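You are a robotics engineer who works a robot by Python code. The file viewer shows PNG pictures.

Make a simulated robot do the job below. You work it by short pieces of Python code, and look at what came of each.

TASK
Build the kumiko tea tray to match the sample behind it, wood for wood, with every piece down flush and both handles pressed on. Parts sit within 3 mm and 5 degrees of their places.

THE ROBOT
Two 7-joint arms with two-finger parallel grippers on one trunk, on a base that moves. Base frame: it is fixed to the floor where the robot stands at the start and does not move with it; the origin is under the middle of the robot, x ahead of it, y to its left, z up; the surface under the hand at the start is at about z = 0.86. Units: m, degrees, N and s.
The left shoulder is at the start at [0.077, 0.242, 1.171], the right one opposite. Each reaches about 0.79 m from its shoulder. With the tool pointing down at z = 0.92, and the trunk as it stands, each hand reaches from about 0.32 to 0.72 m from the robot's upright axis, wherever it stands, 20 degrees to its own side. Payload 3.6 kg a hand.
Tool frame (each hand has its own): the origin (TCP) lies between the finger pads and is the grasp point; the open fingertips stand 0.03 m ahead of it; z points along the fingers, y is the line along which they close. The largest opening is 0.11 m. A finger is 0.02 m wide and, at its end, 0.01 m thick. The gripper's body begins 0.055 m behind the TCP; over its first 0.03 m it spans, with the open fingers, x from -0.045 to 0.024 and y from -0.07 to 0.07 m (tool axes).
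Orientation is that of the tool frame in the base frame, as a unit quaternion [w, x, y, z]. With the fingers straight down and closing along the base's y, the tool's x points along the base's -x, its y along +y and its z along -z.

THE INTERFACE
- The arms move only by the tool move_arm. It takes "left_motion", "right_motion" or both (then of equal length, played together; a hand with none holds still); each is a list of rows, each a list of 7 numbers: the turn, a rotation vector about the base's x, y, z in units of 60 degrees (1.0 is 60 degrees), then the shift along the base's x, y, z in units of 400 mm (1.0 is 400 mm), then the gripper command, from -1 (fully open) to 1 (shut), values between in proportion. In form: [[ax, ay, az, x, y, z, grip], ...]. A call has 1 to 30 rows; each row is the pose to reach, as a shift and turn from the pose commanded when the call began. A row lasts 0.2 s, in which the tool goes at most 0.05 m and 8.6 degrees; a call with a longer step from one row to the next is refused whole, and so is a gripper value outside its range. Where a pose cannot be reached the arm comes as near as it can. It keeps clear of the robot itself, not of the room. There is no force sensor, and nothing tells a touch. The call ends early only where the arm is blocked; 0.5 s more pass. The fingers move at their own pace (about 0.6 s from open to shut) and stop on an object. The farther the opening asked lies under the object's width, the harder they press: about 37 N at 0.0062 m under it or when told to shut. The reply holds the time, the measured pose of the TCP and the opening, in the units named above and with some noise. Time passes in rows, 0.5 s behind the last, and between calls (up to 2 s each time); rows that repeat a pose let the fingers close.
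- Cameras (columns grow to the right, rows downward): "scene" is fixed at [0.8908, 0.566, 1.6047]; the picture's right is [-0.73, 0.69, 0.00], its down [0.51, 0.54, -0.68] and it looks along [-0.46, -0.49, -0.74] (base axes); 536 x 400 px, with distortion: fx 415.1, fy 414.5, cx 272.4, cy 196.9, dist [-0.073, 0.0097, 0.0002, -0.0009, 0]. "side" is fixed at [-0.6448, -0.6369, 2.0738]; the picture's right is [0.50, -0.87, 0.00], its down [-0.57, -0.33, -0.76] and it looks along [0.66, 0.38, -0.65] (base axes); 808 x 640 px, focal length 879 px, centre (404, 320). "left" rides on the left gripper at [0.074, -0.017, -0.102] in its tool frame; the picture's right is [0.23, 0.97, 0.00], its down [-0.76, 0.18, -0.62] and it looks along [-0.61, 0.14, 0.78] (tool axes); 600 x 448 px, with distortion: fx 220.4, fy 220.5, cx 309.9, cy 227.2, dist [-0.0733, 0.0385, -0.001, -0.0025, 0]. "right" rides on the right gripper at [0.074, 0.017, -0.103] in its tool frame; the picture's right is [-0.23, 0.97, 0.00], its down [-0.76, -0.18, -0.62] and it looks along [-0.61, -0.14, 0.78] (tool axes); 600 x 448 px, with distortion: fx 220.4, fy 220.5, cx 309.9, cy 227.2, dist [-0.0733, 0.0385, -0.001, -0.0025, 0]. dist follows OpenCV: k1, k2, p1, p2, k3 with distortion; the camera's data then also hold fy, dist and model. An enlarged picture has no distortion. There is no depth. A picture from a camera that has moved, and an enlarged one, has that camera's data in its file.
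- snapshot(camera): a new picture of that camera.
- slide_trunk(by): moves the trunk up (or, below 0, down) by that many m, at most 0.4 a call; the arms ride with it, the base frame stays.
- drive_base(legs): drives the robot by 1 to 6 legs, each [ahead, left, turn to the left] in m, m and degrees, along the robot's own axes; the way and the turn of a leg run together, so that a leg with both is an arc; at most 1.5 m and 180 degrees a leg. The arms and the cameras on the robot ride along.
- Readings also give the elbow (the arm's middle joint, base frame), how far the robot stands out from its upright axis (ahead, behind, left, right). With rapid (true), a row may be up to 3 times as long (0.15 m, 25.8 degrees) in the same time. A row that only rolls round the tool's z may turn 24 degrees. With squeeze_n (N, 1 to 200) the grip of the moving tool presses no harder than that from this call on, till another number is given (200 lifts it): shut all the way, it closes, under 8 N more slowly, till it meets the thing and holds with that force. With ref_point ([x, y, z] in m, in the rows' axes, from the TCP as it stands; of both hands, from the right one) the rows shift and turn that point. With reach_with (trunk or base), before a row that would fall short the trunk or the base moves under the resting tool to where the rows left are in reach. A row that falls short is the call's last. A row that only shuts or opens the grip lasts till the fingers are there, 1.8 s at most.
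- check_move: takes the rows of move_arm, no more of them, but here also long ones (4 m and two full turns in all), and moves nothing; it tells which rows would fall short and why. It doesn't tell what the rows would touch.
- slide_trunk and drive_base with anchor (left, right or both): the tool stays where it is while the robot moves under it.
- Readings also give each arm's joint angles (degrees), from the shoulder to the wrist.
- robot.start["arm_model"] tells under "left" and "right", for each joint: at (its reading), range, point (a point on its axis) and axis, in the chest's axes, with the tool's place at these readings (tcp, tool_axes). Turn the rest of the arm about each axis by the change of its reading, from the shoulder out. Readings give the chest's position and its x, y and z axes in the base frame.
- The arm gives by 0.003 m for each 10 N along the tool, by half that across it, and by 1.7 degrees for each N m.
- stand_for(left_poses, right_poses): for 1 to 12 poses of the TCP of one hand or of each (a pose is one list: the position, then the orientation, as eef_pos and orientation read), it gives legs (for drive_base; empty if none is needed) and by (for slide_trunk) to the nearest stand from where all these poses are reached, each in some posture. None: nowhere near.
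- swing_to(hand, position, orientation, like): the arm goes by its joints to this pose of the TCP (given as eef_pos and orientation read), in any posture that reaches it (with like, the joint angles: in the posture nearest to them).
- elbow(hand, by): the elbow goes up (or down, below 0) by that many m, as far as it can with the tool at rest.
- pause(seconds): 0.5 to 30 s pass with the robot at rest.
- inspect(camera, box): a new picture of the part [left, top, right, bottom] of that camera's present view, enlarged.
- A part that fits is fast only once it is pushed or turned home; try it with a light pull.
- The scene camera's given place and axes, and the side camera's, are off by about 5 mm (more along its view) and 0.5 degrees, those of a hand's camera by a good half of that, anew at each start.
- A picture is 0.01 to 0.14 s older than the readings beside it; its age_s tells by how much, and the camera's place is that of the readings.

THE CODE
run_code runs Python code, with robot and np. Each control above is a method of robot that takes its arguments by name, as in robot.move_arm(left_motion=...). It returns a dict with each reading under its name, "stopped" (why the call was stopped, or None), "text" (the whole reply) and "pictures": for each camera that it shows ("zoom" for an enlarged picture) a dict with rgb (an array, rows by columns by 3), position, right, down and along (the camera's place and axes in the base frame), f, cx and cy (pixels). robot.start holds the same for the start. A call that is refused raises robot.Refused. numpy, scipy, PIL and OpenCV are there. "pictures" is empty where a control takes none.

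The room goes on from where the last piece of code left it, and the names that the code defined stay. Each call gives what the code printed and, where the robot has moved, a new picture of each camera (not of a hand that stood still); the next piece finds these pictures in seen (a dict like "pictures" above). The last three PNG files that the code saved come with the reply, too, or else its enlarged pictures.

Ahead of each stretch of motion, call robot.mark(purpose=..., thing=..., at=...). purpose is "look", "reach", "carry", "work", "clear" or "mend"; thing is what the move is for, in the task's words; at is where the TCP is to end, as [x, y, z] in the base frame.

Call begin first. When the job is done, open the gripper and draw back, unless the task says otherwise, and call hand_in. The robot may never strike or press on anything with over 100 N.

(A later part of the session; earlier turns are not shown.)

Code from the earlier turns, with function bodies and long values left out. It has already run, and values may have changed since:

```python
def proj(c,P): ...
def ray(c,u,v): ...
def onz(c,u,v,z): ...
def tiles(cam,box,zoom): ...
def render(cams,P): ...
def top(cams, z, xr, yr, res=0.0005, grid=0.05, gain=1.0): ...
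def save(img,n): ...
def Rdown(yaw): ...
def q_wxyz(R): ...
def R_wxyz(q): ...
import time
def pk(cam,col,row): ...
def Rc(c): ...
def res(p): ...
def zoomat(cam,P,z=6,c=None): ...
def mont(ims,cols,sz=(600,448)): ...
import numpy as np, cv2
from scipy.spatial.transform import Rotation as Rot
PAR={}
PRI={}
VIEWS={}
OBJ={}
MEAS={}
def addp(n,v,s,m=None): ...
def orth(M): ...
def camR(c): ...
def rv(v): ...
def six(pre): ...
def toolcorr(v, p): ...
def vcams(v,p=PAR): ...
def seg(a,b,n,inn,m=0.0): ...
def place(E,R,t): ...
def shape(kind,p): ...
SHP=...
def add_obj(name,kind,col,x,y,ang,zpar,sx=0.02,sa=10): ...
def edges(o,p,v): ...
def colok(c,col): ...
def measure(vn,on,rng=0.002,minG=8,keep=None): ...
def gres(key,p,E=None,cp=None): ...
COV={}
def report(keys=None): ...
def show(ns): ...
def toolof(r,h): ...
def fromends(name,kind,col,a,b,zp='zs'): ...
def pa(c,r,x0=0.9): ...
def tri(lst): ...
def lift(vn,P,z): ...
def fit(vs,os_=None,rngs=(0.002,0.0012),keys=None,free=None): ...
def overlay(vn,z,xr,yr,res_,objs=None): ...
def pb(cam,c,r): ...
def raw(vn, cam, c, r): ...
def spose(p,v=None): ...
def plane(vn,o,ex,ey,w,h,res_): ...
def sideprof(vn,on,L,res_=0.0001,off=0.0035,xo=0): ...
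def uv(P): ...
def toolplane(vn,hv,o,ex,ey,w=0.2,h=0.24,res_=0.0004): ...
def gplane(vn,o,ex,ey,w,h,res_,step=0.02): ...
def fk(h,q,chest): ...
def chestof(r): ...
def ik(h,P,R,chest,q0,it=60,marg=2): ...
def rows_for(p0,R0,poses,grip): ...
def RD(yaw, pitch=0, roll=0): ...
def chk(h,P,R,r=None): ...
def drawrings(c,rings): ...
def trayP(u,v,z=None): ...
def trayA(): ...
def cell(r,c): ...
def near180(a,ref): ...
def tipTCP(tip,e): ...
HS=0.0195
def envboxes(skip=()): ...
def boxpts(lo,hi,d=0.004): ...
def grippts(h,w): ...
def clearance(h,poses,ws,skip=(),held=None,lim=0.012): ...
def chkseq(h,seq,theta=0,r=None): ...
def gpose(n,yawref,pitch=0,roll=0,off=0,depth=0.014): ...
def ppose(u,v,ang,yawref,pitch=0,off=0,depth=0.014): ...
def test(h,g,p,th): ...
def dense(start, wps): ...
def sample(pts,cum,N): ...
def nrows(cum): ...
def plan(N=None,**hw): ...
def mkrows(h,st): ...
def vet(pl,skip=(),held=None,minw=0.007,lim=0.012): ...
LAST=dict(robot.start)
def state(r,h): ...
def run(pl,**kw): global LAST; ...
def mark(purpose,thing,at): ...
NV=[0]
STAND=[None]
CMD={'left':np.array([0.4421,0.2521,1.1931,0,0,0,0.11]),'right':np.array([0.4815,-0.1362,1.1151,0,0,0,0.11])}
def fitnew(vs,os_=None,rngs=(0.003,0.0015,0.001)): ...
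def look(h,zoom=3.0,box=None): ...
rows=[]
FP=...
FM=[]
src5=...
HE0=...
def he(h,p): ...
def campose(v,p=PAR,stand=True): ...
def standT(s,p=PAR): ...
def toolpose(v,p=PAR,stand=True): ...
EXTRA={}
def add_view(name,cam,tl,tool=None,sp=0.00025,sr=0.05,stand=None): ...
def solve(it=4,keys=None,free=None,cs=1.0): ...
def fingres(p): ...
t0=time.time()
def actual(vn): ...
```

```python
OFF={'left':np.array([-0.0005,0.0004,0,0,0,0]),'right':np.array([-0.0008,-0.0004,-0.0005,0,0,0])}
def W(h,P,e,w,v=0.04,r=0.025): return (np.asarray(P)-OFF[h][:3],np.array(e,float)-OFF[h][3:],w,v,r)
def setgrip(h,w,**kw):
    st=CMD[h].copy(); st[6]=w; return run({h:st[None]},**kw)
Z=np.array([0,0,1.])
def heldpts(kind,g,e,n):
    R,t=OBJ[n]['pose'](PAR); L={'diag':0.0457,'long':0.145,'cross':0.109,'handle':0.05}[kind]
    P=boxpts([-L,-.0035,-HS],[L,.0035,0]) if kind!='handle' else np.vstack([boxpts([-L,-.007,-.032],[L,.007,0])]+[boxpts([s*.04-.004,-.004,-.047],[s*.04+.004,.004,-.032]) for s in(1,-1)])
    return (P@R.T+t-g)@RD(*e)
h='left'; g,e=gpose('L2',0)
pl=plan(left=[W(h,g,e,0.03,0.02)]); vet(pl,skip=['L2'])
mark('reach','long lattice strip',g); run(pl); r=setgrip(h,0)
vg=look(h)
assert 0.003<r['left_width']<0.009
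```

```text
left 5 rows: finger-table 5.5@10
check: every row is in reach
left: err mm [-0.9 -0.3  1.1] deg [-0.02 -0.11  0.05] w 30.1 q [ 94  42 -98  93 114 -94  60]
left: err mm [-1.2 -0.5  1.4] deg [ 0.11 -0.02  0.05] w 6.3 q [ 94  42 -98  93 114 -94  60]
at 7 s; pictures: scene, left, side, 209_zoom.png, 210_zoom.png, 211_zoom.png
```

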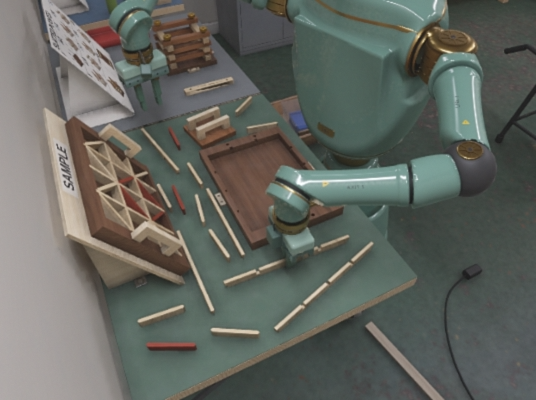

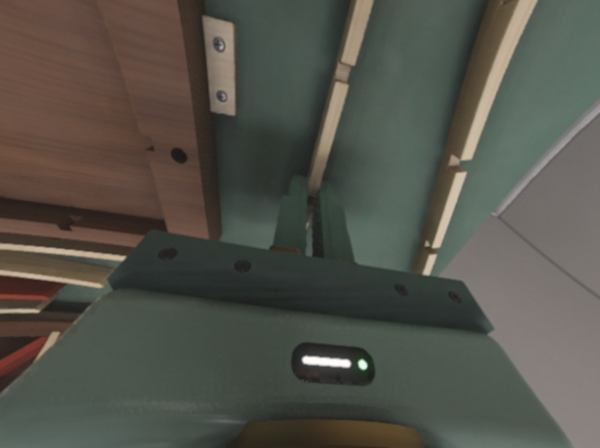

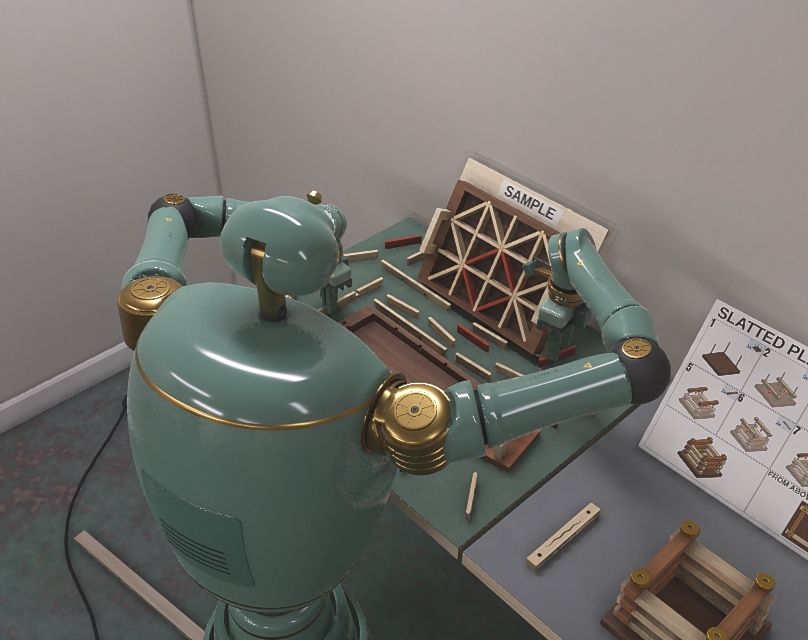

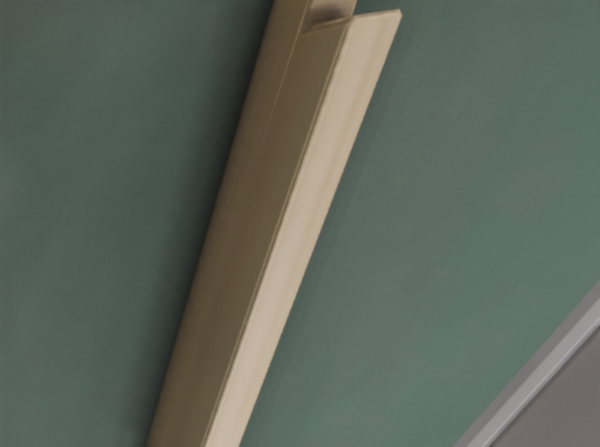

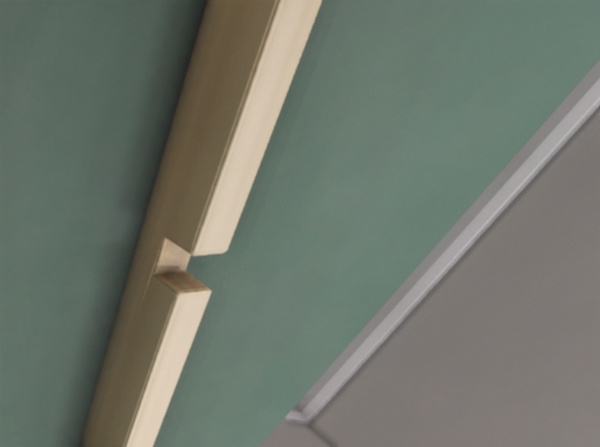

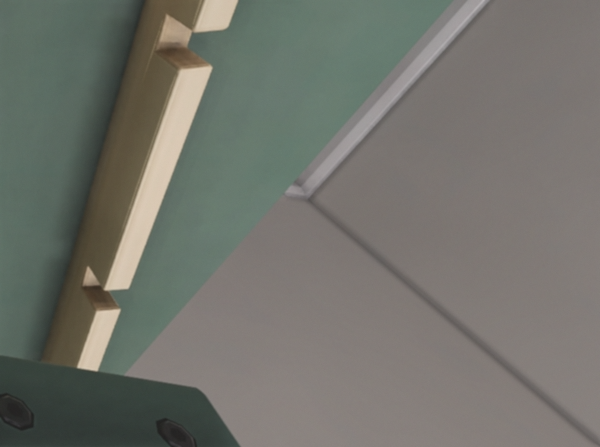

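```python
src6=r'''
def quiet(): save(np.zeros((8,8,3),np.uint8),'q.png')
HELD={}
def grab(h,n,vg=None,center=True):
    # record piece n as held by hand h, from the tool pose at the grasp
    if vg: tp,tR=toolpose(vg)
    else: c=CMD[h].copy(); c[:6]+=OFF[h]; tp,tR=c[:3],RD(*c[3:6])
    R,t=OBJ[n]['pose'](PAR); e=CMD[h][3:6]
    yaw=near180(np.degrees(np.arctan2(R[1,0],R[0,0])),e[0]); 
    R0=RD(0,e[1],0).T; th=tR.T@(t-tp); OBJ[n]['old']=True
    pre='in'+n+str(NV[0])+'.'
    for k,v_,s_ in zip(six(pre),[th[0],0,th[2],0,0,0],[.0007,.0003,.0007,np.radians(.3),np.radians(.4),np.radians(.2)]): addp(k,v_,s_)
    HELD[h]=dict(n=n,pre=pre,R0=R0,kind=OBJ[n]['kind'],col=OBJ[n]['col'])
    print('in hand',np.round(th*1000,1))
def inhand(H,p=PAR):
    e=[p[k] for k in six(H['pre'])]; return H['R0']@rv(e[3:]),np.array(e[:3])
def heldobj(h,vn):
    H=HELD[h]; v=VIEWS[vn]; name='h'+vn
    def pose(p,_=None):
        tp,tR=toolpose(v,p); R,t=inhand(H,p); return tR@R,tp+tR@t
    OBJ[name]=dict(kind=H['kind'],col=H['col'],pose=pose,par=six(H['pre'])+v['par']+six('he'+h+'.')+SHP[H['kind']],held=True,old=True); return name
def hpts(h):
    H=HELD[h]; R,t=inhand(H); L={'diag':0.0457,'long':0.145,'cross':0.109,'handle':0.05}[H['kind']]
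    P=boxpts([-L,-.0035,-HS],[L,.0035,0]) if H['kind']!='handle' else np.vstack([boxpts([-L,-.007,-.032],[L,.007,0])]+[boxpts([s*.04-.004,-.004,-.047],[s*.04+.004,.004,-.032]) for s in(1,-1)])
    return P@R.T+t
def toolfor(h,P,yaw):
    # tool pose (P,e) that puts the held piece level, its top centre at P, at this yaw
    R,t=inhand(HELD[h]); Rt=rv([0,0,np.radians(yaw)])@R.T
    return np.asarray(P)-Rt@t,eul(Rt,yaw)
def eul(R,yawref):
    a=Rot.from_matrix(R@np.diag([-1.,1,-1])).as_euler('ZXY',degrees=True)
    return np.array([a[0]+360*round((yawref-a[0])/360),-a[2],a[1]])
def fixedview(cam,pts,zoom=6,pad=6):
    NV[0]+=1; n='v'+cam[1].upper()+str(NV[0]); c=robot.start['pictures'][cam]; uv_=proj(c,np.array(pts))
    W_,H_={'scene':(536,400),'side':(808,640)}[cam]
    lo=np.maximum(uv_.min(0)-pad,0); hi=np.minimum(uv_.max(0)+pad,[W_,H_]); w=np.array([W_,H_])/zoom
    ex=np.maximum(w-(hi-lo),0)/2; lo=np.maximum(lo-ex,0); hi=hi+ex
    add_view(n,cam,tiles(cam,[*lo,*hi],zoom)); return n
def live(): return [o for o in OBJ if not OBJ[o].get('old')]
def drawobj(im,c,on,col=(0,0,255)):
    for p_ in proj(c,edges(OBJ[on],PAR,None)[:,:3]): 
        if abs(p_).max()<5000: cv2.circle(im,(int(p_[0]*4),int(p_[1]*4)),4,col,-1,cv2.LINE_AA,2)
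'''
open('held.py','w').write(src6); exec(src6)
fitnew([vg],[o for o in live() if o!='L2']); grab(h,'L2',vg); ho=heldobj(h,vg); measure(vg,ho,0.0015); solve(3)
report([k for k in MEAS if k[0]==vg]); show(six(vg+'.')); show(six(HELD[h]['pre'])); print(actual(vg))
tgt=(0.5*PAR['pitch'],0,90); yaw=near180(trayA()+90,-107)
P,e=toolfor(h,trayP(tgt[0],tgt[1])+Z*(HS+0.005),yaw); print(P,e)
c=CMD[h]
pl=plan(left=[(c[:3]+Z*0.055,c[3:6],0,0.025,0.03),W(h,P+Z*0.025,e,0,0.04,0.02),W(h,P,e,0,0.015)]); vet(pl,held=hpts(h))
```

```text
in hand [ 0.   0.1 16.6]
('vL3', 'tray') 63 med|r| 0.12 in 0.94
('vL3', 'L1') 46 med|r| 0.13 in 1.00
('vL3', 'CA') 22 med|r| 0.11 in 1.00
('vL3', 'P4') 24 med|r| 0.12 in 1.00
('vL3', 'R2') 10 med|r| 0.14 in 1.00
('vL3', 'hvL3') 25 med|r| 0.12 in 1.00
vL3.x=0.10(0.19)  vL3.y=-0.19(0.18)  vL3.z=0.20(0.18)  vL3.a=-0.02(0.03)  vL3.b=0.00(0.04)  vL3.c=-0.00(0.03)
inL23.x=0.10(0.38)  inL23.y=0.09(0.18)  inL23.z=16.50(0.66)  inL23.a=-0.00(0.30)  inL23.b=0.04(0.39)  inL23.c=-0.03(0.13)
(array([-0.74,  0.07,  0.85]), array([ 0.09, -0.08,  0.06]))
[0.43369334 0.01195136 0.92799325] [-1.07097695e+02  3.66203504e-02  8.65738364e-04]
left 16 rows: held-table -0.5@0; held-rimv1 5.0@32; held-rimv-1 5.0@32; finger-table 5.6@0
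check: every row is in reach
at 7 s; pictures: scene, side
```

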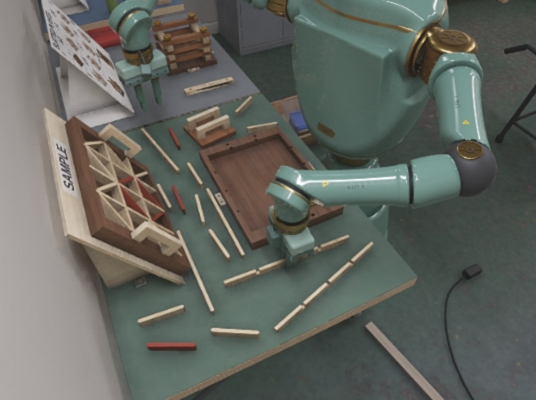

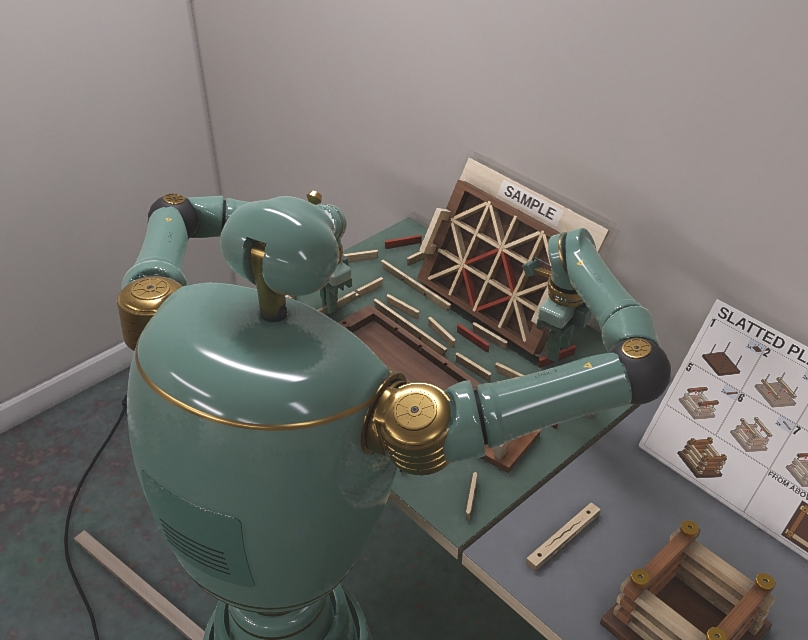

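```python
mark('carry','long lattice strip',P); run(pl)
def hover(h,tgt,fixed=('scene','side'),objs=None,rngs=(0.002,0.001),verbose=True):
    vn=look(h); ho=heldobj(h,vn); R,t=OBJ[ho]['pose'](PAR); L={'diag':0.05,'long':0.15,'cross':0.115,'handle':0.055}[HELD[h]['kind']]
    ends=[t+R[:,0]*L,t-R[:,0]*L,t+R[:,0]*L-Z*0.03,t-R[:,0]*L-Z*0.03]
    fv=[fixedview(c,ends) for c in fixed]; vs=[vn]+fv
    objs=objs or [o for o in live() if o=='tray' or OBJ[o].get('placed')]
    ks=[(v,o) for v in vs for o in objs+[ho]]+[k for k in MEAS if OBJ[k[1]].get('held') and HELD[h]['pre']+'x' in OBJ[k[1]]['par'] and k[0] not in vs]
    fr=lambda n:n.startswith(vn+'.') or n.startswith(HELD[h]['pre'])
    for rg in rngs:
        for v in vs:
            for o in objs+[ho]: measure(v,o,rg)
        solve(3,keys=ks,free=fr)
    solve(2)
    if verbose:
        print(' '.join('%s/%s:%d,%.2f'%(k[0],k[1],len(MEAS[k]['idx']),np.median(np.abs(gres(k,PAR)))) for k in MEAS if k[0] in vs)); show(six(vn+'.')); show(six(HELD[h]['pre'])); print('actual-cmd',actual(vn))
    relerr(ho,tgt); return vn,ho,fv
def relerr(ho,tgt):
    R,t=OBJ[ho]['pose'](PAR); Rt,tt=OBJ['tray']['pose'](PAR); d=Rt.T@(t-tt)-[tgt[0],tgt[1],0]
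    a=Rot.from_matrix(Rt.T@R).as_euler('ZYX',degrees=True); a[0]=(a[0]-tgt[2]+90)%180-90
    print('piece - target: u,v,z(top above rim) mm',np.round(d*1000,2),'yaw,pitch,roll',np.round(a,2)); return d,a
vn,ho,fv=hover(h,tgt)
def viewimg(vn,objs,center,w=0.3,hh=0.16,res_=0.00025):
    Rt,_=OBJ['tray']['pose'](PAR); im=plane(vn,center,-Rt[:,1],Rt[:,0],w,hh,res_).copy()
    for on in objs:
        for P_ in edges(OBJ[on],PAR,None)[:,:3]:
            Q=Rt.T@(lift(vn,P_,center[2])-center); cv2.circle(im,(int((w/2-Q[1])/res_*4),int((hh/2-Q[0])/res_*4)),4,(0,0,255),-1,cv2.LINE_AA,2)
    return im
save(np.vstack([viewimg(v,[ho,'tray'],trayP(tgt[0],0),0.36,0.09,0.0003) for v in [vn]+fv]),'a.png')
```

```text
left: err mm [-3.3 -0.4  0.8] deg [-0.12  0.01  0.26] w 6.3 q [  92   16  -91  101  117 -107   13]
vL4/tray:100,0.14 vL4/hvL4:26,0.15 vC5/tray:127,0.19 vC5/hvL4:41,0.09 vI6/tray:63,0.05 vI6/hvL4:51,0.17
vL4.x=0.03(0.25)  vL4.y=0.02(0.25)  vL4.z=0.30(0.16)  vL4.a=0.01(0.05)  vL4.b=-0.01(0.05)  vL4.c=-0.03(0.03)
inL23.x=0.24(0.29)  inL23.y=0.13(0.12)  inL23.z=16.61(0.55)  inL23.a=-0.07(0.29)  inL23.b=0.05(0.10)  inL23.c=-0.01(0.08)
actual-cmd (array([-2.82, -0.61,  0.96]), array([-0.11,  0.07,  0.31]))
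piece - target: u,v,z(top above rim) mm [-1.64 -1.58 25.28] yaw,pitch,roll [ 0.33 -0.11 -0.1 ]
at 11 s; pictures: scene, left, side, a.png
```

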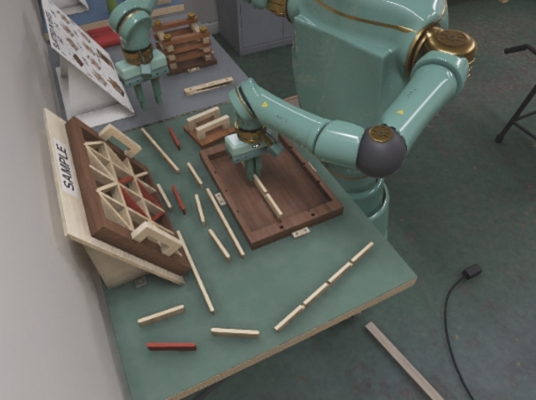

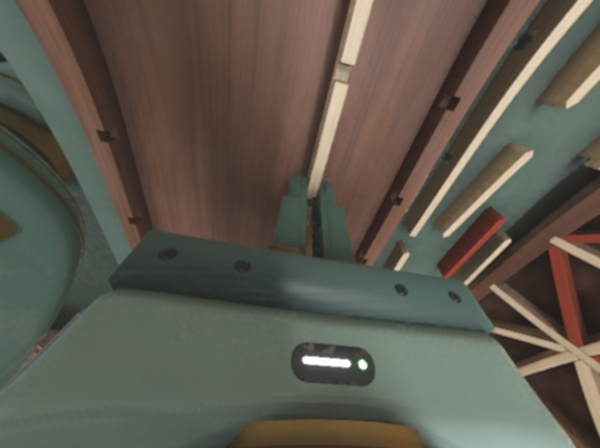

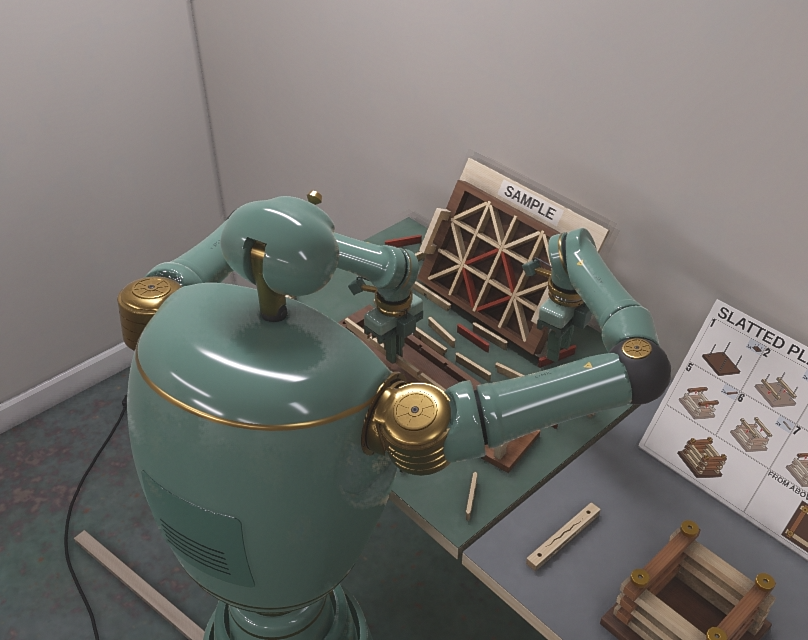

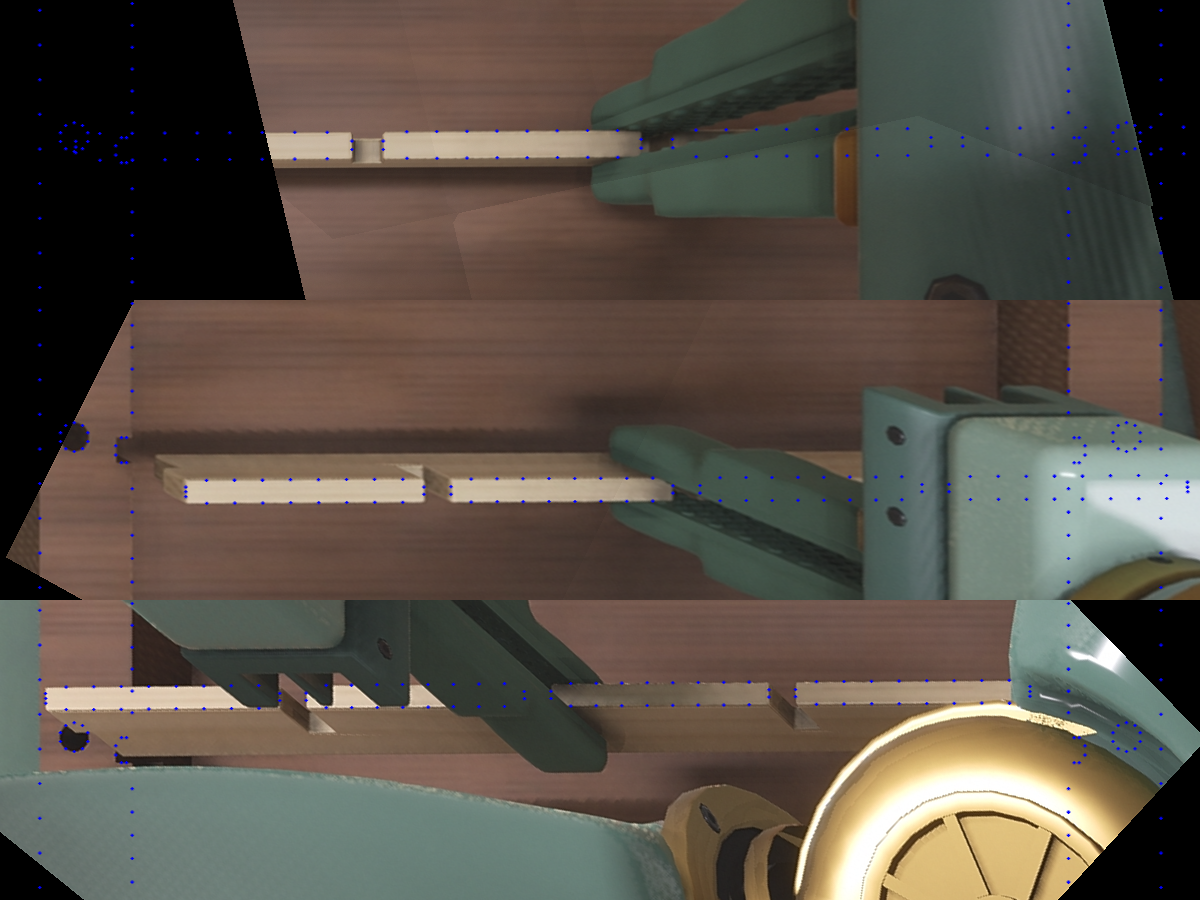

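```python
src7=r'''
def corrected(h,ho,tgt,ztop):
    # commanded pose that brings the held piece (as last measured) level onto tgt with its top at ztop above the rim
    R,t=OBJ[ho]['pose'](PAR); c=CMD[h]; yaw=near180(trayA()+tgt[2],np.degrees(np.arctan2(R[1,0],R[0,0])))
    Rg=rv([0,0,np.radians(yaw)]); dR=Rg@R.T; tg=trayP(tgt[0],tgt[1])+Z*ztop
    tp,tR=toolpose(ho[1:]); tp2=tg+dR@(tp-t)
    return c[:3]+tp2-tp,eul(dR@RD(*c[3:6]),c[3])
'''
open('held2.py','w').write(src7); exec(src7)
P,e=corrected(h,ho,tgt,HS+0.0015)
mark('carry','long lattice strip',P); run(plan(N=2,left=[(P,e,0)]))
vn,ho,fv=hover(h,tgt); quiet()
```

```text
left: err mm [-1.9 -0.4  1. ] deg [-0.2   0.15  0.18] w 6.3 q [  91   16  -91  101  116 -107   12]
vL7/tray:100,0.12 vL7/hvL7:26,0.13 vC8/tray:128,0.27 vC8/hvL7:41,0.20 vI9/tray:63,0.04 vI9/hvL7:49,0.19
vL7.x=-0.61(0.19)  vL7.y=-0.41(0.19)  vL7.z=0.07(0.13)  vL7.a=-0.01(0.04)  vL7.b=-0.02(0.04)  vL7.c=-0.03(0.03)
inL23.x=0.14(0.26)  inL23.y=0.11(0.11)  inL23.z=16.62(0.55)  inL23.a=-0.13(0.29)  inL23.b=0.06(0.08)  inL23.c=-0.02(0.07)
actual-cmd (array([-2.25, -0.21,  1.18]), array([-0.19,  0.26,  0.11]))
piece - target: u,v,z(top above rim) mm [ 0.24  0.44 21.28] yaw,pitch,roll [-0.2  -0.13 -0.22]
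at 12 s; pictures: scene, left, side, q.png
```

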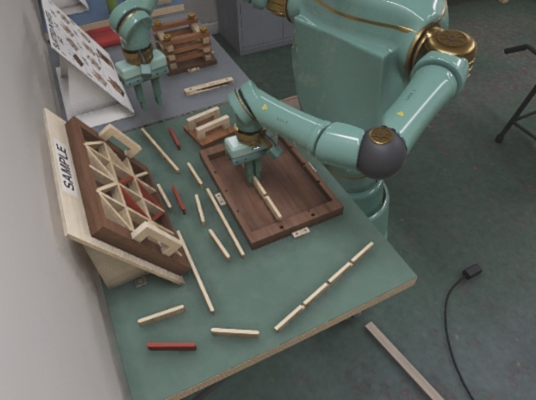

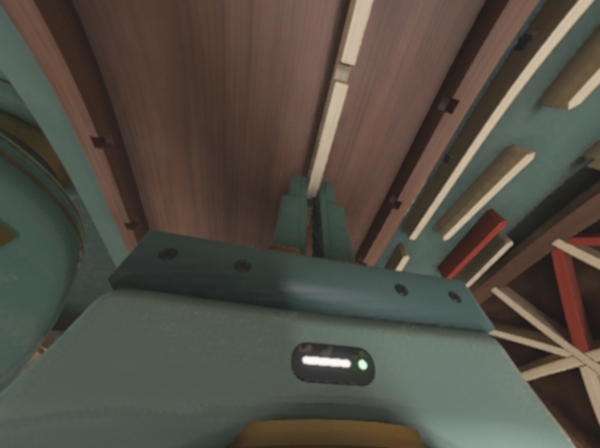

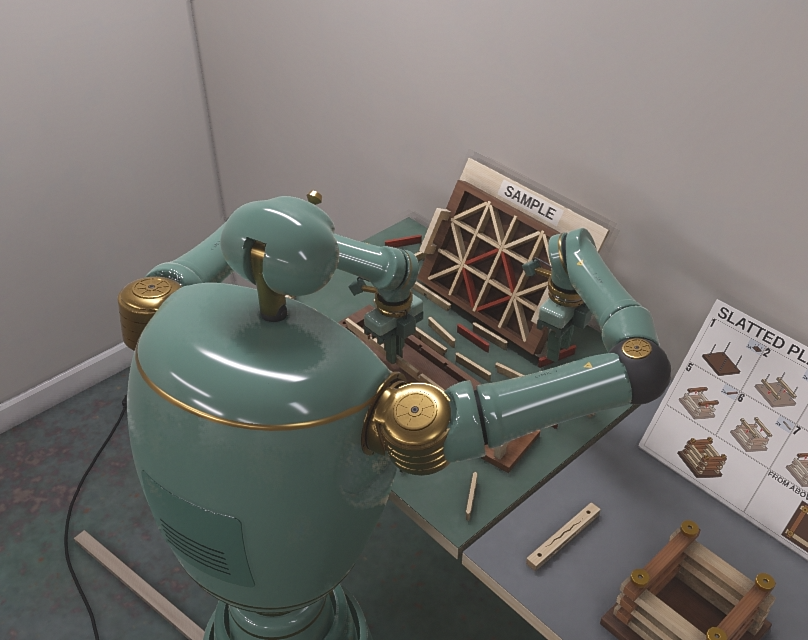

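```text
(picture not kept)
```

```python
for v in VIEWS.values():
    if v['cam'] in('left','right'):
        for i,n in enumerate(six(v['name']+'.')): PRI[n]=(0,0.0005 if i<3 else np.radians(0.06))
def look(h,zoom=3.0,box=None):
    NV[0]+=1; n='v'+h[0].upper()+str(NV[0])
    add_view(n,h,tiles(h,box or [0,0,600,300],zoom),toolof(LAST,h),sp=0.0005,sr=0.06,stand=STAND[0]); return n
t0=time.time(); vn,ho,fv=hover(h,tgt); print(time.time()-t0); relerr('hvL7',tgt); print(VIEWS[vn]['pos'],VIEWS['vL7']['pos']); quiet()
```

```text
vL10/tray:100,0.10 vL10/hvL10:26,0.11 vC11/tray:126,0.21 vC11/hvL10:41,0.17 vI12/tray:64,0.06 vI12/hvL10:48,0.19
vL10.x=-0.52(0.30)  vL10.y=-0.28(0.30)  vL10.z=0.16(0.22)  vL10.a=-0.00(0.04)  vL10.b=-0.04(0.04)  vL10.c=-0.02(0.03)
inL23.x=0.14(0.25)  inL23.y=0.09(0.11)  inL23.z=16.59(0.55)  inL23.a=-0.19(0.28)  inL23.b=0.05(0.07)  inL23.c=-0.02(0.07)
actual-cmd (array([-2.23, -0.23,  1.24]), array([-0.18,  0.21,  0.13]))
piece - target: u,v,z(top above rim) mm [ 0.16  0.42 21.31] yaw,pitch,roll [-0.19 -0.11 -0.24]
12.49745225906372
piece - target: u,v,z(top above rim) mm [ 0.2   0.4  21.27] yaw,pitch,roll [-0.2  -0.11 -0.26]
[0.4416 0.0885 1.0272] [0.4416 0.0885 1.0272]
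at 12 s; pictures: q.png
```

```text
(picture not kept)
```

```python
def corrected(h,ho,tgt,ztop,gain=1.0,level=1.0):
    R,t=OBJ[ho]['pose'](PAR); c=CMD[h]; yaw=near180(trayA()+tgt[2],np.degrees(np.arctan2(R[1,0],R[0,0])))
    w=cv2.Rodrigues(rv([0,0,np.radians(yaw)])@R.T)[0].ravel()*[level,level,gain]; dR=rv(w)
    cen=t-R[:,2]*0.01; tg=trayP(tgt[0],tgt[1])+Z*(ztop-0.01); tg[:2]=cen[:2]+(tg-cen)[:2]*gain
    tp,tR=toolpose(ho[1:]); tp2=tg+dR@(tp-cen)
    return c[:3]+tp2-tp,eul(dR@RD(*c[3:6]),c[3])
P1_,e=corrected(h,ho,tgt,HS+0.0012,0.8,0.8); P,e=corrected(h,ho,tgt,HS-0.002,0.8,0.8)
mark('carry','long lattice strip',P)
run({h:np.array([[*P1_,*e,0],[*((P1_+P)/2),*e,0],[*P,*e,0]])})
vn,ho,fv=hover(h,tgt); quiet()
```

```text
left: err mm [-2.   0.6  1. ] deg [-0.03  0.08  0.19] w 6.3 q [  91   16  -91  101  115 -107   12]
vL13/tray:98,0.12 vL13/hvL13:26,0.24 vC14/tray:125,0.23 vC14/hvL13:41,0.14 vI15/tray:65,0.05 vI15/hvL13:47,0.34
vL13.x=-0.03(0.26)  vL13.y=0.07(0.26)  vL13.z=0.70(0.20)  vL13.a=0.13(0.04)  vL13.b=-0.00(0.04)  vL13.c=-0.01(0.03)
inL23.x=0.13(0.23)  inL23.y=0.09(0.11)  inL23.z=16.60(0.55)  inL23.a=-0.23(0.28)  inL23.b=0.11(0.06)  inL23.c=-0.02(0.06)
actual-cmd (array([-1.9 ,  0.4 ,  1.14]), array([ 0.07, -0.05,  0.11]))
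piece - target: u,v,z(top above rim) mm [ 0.26  0.85 17.42] yaw,pitch,roll [-0.05  0.35  0.09]
at 13 s; pictures: scene, left, side, q.png
```

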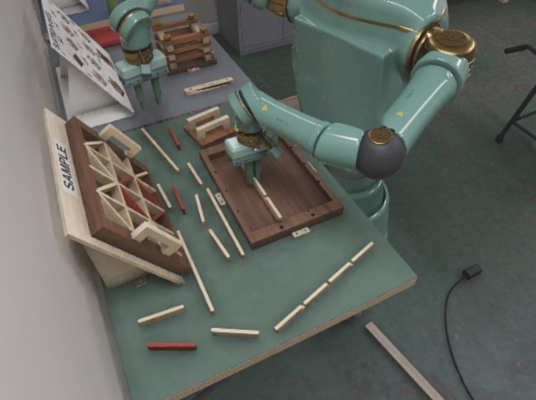

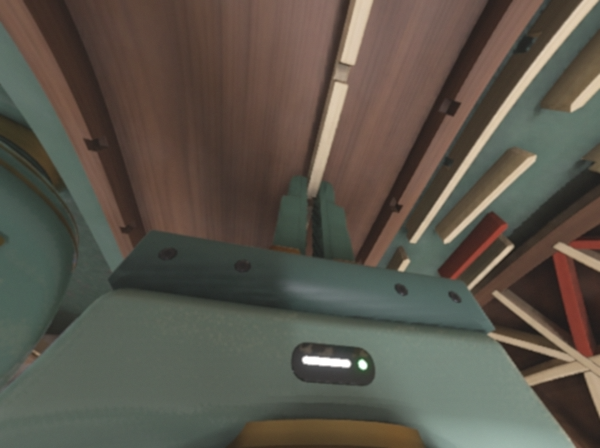

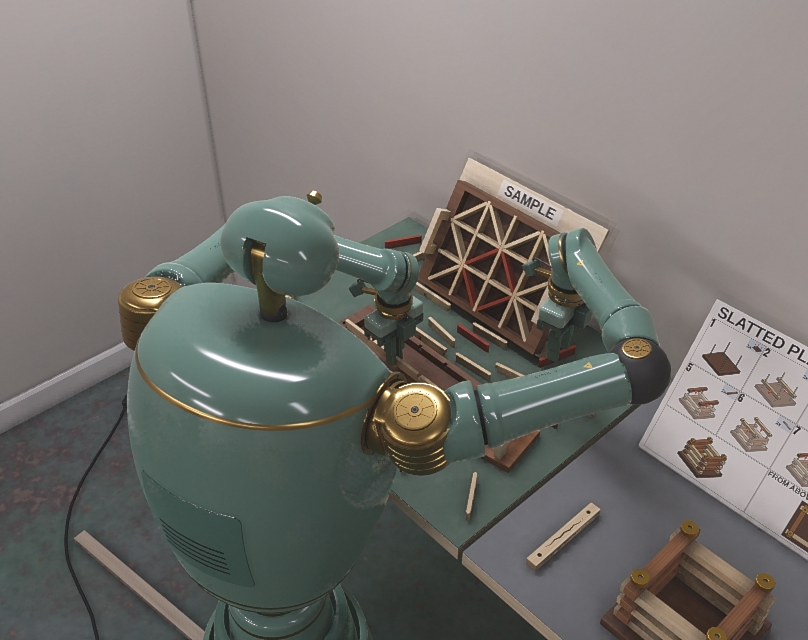

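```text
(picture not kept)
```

```python
def reseat(h,sx=0.0007,sr=1.0):
    H=HELD[h]; pre='in'+H['n']+str(NV[0])+'.'
    for k,o,s_ in zip(six(pre),six(H['pre']),[sx,.0001,sx,np.radians(.3),np.radians(sr),np.radians(.15)]): addp(k,PAR[o],s_)
    HELD[h]=dict(H,pre=pre)
for k in [k for k in MEAS if k[1]==ho]: MEAS.pop(k)
reseat(h); vn,ho,fv=hover(h,tgt)
g2=PAR['pitch']/2
a=[zoomat('side',trayP(g2,0.14),14)['rgb'],zoomat('scene',trayP(g2,0.14),10)['rgb'],zoomat('scene',trayP(g2,-0.14),10)['rgb'],zoomat('right',trayP(g2,-0.14),6)['rgb']]
save(mont(a,2,(600,450)),'a.png')
```

```text
vL16/tray:98,0.13 vL16/hvL16:26,0.15 vC17/tray:125,0.23 vC17/hvL16:41,0.09 vI18/tray:66,0.05 vI18/hvL16:45,0.12
vL16.x=0.10(0.25)  vL16.y=0.14(0.25)  vL16.z=0.53(0.19)  vL16.a=0.08(0.04)  vL16.b=0.03(0.04)  vL16.c=-0.01(0.03)
inL215.x=0.09(0.23)  inL215.y=0.09(0.08)  inL215.z=16.65(0.44)  inL215.a=-0.28(0.29)  inL215.b=0.29(0.09)  inL215.c=0.01(0.07)
actual-cmd (array([-1.84,  0.45,  1.09]), array([ 0.02, -0.  ,  0.12]))
piece - target: u,v,z(top above rim) mm [ 0.31  0.85 17.34] yaw,pitch,roll [-0.01  0.48  0.  ]
at 13 s; pictures: a.png
```

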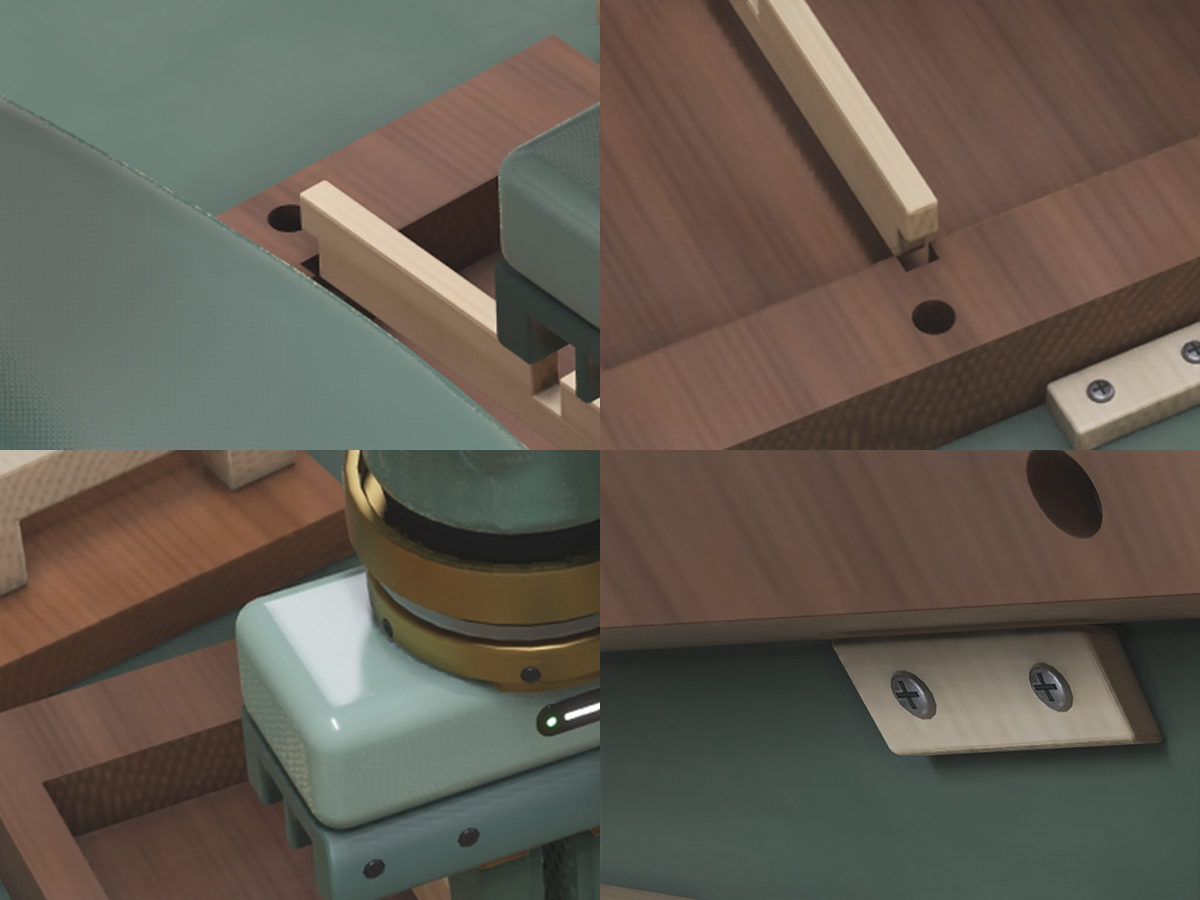

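```python
Rt,tt=OBJ['tray']['pose'](PAR); c=CMD[h].copy()
P1_=c[:3]+Rt@np.array([-0.0005,-0.001,0]); P=P1_-Z*0.005
mark('carry','long lattice strip',P)
run({h:np.array([[*P1_,*c[3:6],0],[*(P1_-Z*0.001),*c[3:6],0],[*(P1_-Z*0.003),*c[3:6],0],[*P,*c[3:6],0]])})
reseat(h); vn,ho,fv=hover(h,tgt); quiet()
```

```text
left: err mm [-0.5  0.1  1.9] deg [-0.28  0.03  0.28] w 6.3 q [  90   16  -91  101  114 -106   12]
vL19/tray:95,0.13 vL19/hvL19:26,0.08 vC20/tray:125,0.20 vC20/hvL19:41,0.07 vI21/tray:67,0.07 vI21/hvL19:48,0.16
vL19.x=-0.17(0.24)  vL19.y=0.90(0.23)  vL19.z=0.43(0.18)  vL19.a=-0.06(0.04)  vL19.b=0.03(0.04)  vL19.c=-0.02(0.03)
inL218.x=0.11(0.22)  inL218.y=0.08(0.07)  inL218.z=16.60(0.38)  inL218.a=-0.31(0.29)  inL218.b=0.10(0.09)  inL218.c=0.04(0.07)
actual-cmd (array([-1.05,  0.74,  1.74]), array([-0.26,  0.08,  0.16]))
piece - target: u,v,z(top above rim) mm [ 0.41  0.36 13.03] yaw,pitch,roll [ 0.06 -0.   -0.02]
at 14 s; pictures: scene, left, side, q.png
```

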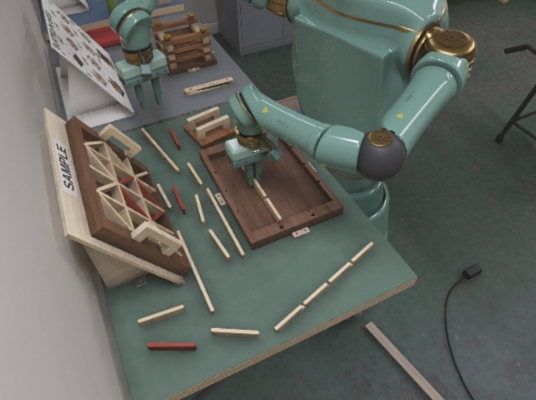

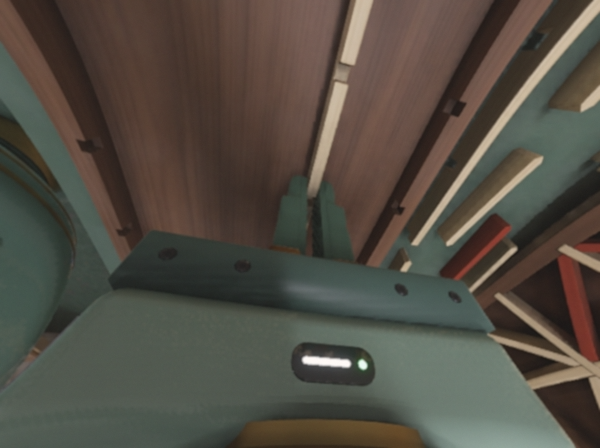

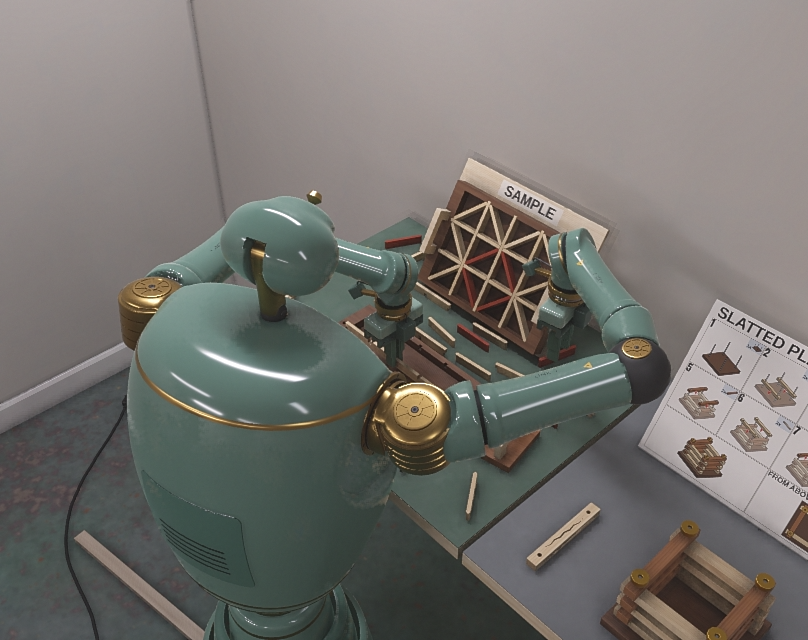

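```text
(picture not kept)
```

```python
c=CMD[h].copy()
P1_=c[:3]+Rt@np.array([-0.0007,-0.0006,-0.002]); P=P1_-Z*0.006; e=c[3:6]+[-0.05,0,0]
mark('carry','long lattice strip',P)
run({h:np.array([[*P1_,*e,0],[*(P1_-Z*0.002),*e,0],[*(P1_-Z*0.004),*e,0],[*P,*e,0]])})
reseat(h); vn,ho,fv=hover(h,tgt); quiet()
```

```text
left: err mm [-0.2  1.1  2.7] deg [-0.28  0.03  0.08] w 6.3 q [  88   16  -91  101  113 -107   12]
vL22/tray:91,0.09 vL22/hvL22:26,0.10 vC23/tray:118,0.17 vC23/hvL22:41,0.07 vI24/tray:63,0.07 vI24/hvL22:42,0.13
vL22.x=1.17(0.23)  vL22.y=1.07(0.22)  vL22.z=1.14(0.18)  vL22.a=0.00(0.04)  vL22.b=0.01(0.04)  vL22.c=-0.04(0.03)
inL221.x=0.10(0.21)  inL221.y=0.08(0.07)  inL221.z=16.49(0.34)  inL221.a=-0.35(0.30)  inL221.b=0.19(0.09)  inL221.c=0.01(0.07)
actual-cmd (array([-0.92,  0.67,  2.49]), array([-0.33, -0.01,  0.18]))
piece - target: u,v,z(top above rim) mm [-0.18 -0.31  5.92] yaw,pitch,roll [0.   0.04 0.04]
at 15 s; pictures: scene, left, side, q.png
```

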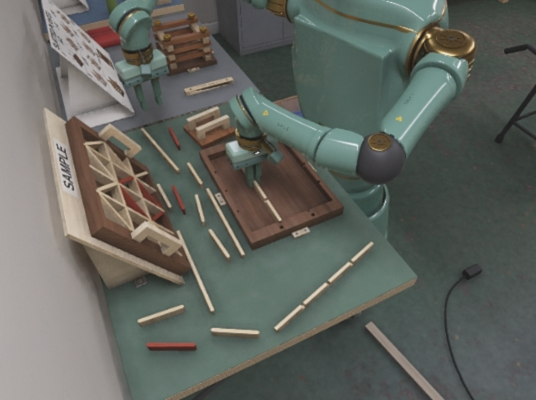

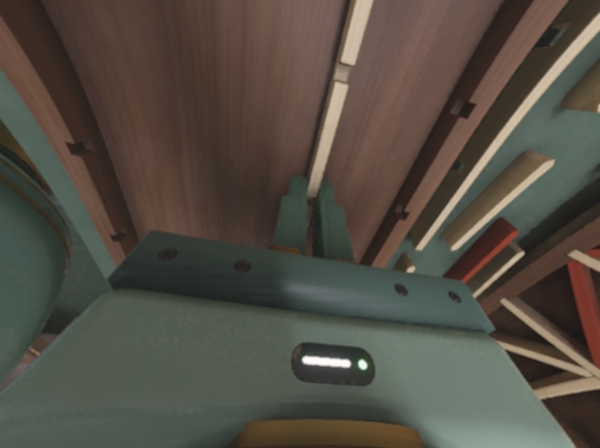

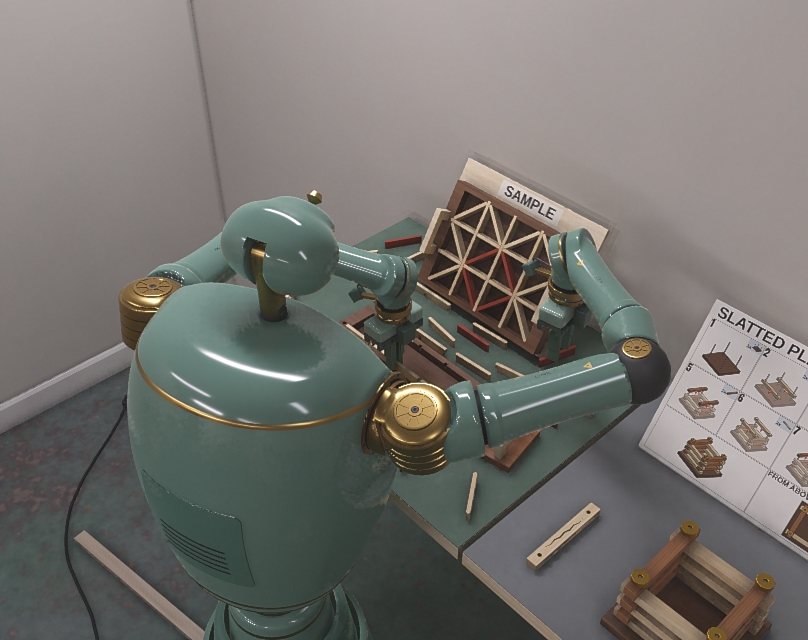

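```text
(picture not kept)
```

```python
c=CMD[h].copy(); P=c[:3]-Z*0.0095+Rt@np.array([0,0.0001,0])
mark('work','long lattice strip',P)
run(plan(N=3,left=[(P,c[3:6],0)]))
reseat(h); vn,ho,fv=hover(h,tgt)
a=[zoomat('side',trayP(g2,0.14),14)['rgb'],zoomat('scene',trayP(g2,0.14),10)['rgb']]
save(mont(a,2,(500,380)),'a.png')
```

```text
left: err mm [-1.5  0.9  5.6] deg [-0.28  0.03  0.08] w 6.3 q [  88   15  -91  100  112 -106   12]
vL25/tray:88,0.17 vL25/hvL25:26,0.14 vC26/tray:120,0.38 vC26/hvL25:41,0.10 vI27/tray:73,0.38 vI27/hvL25:41,0.11
vL25.x=0.06(0.22)  vL25.y=-0.29(0.21)  vL25.z=0.24(0.17)  vL25.a=-0.05(0.04)  vL25.b=0.05(0.04)  vL25.c=-0.01(0.03)
inL224.x=0.08(0.20)  inL224.y=0.08(0.07)  inL224.z=16.67(0.31)  inL224.a=-0.38(0.30)  inL224.b=0.09(0.09)  inL224.c=0.02(0.07)
actual-cmd (array([-1.07,  1.11,  6.02]), array([-0.3, -0.1,  0.2]))
piece - target: u,v,z(top above rim) mm [-0.37  0.17 -0.22] yaw,pitch,roll [ 0.03 -0.    0.1 ]
at 16 s; pictures: scene, left, side, a.png
```

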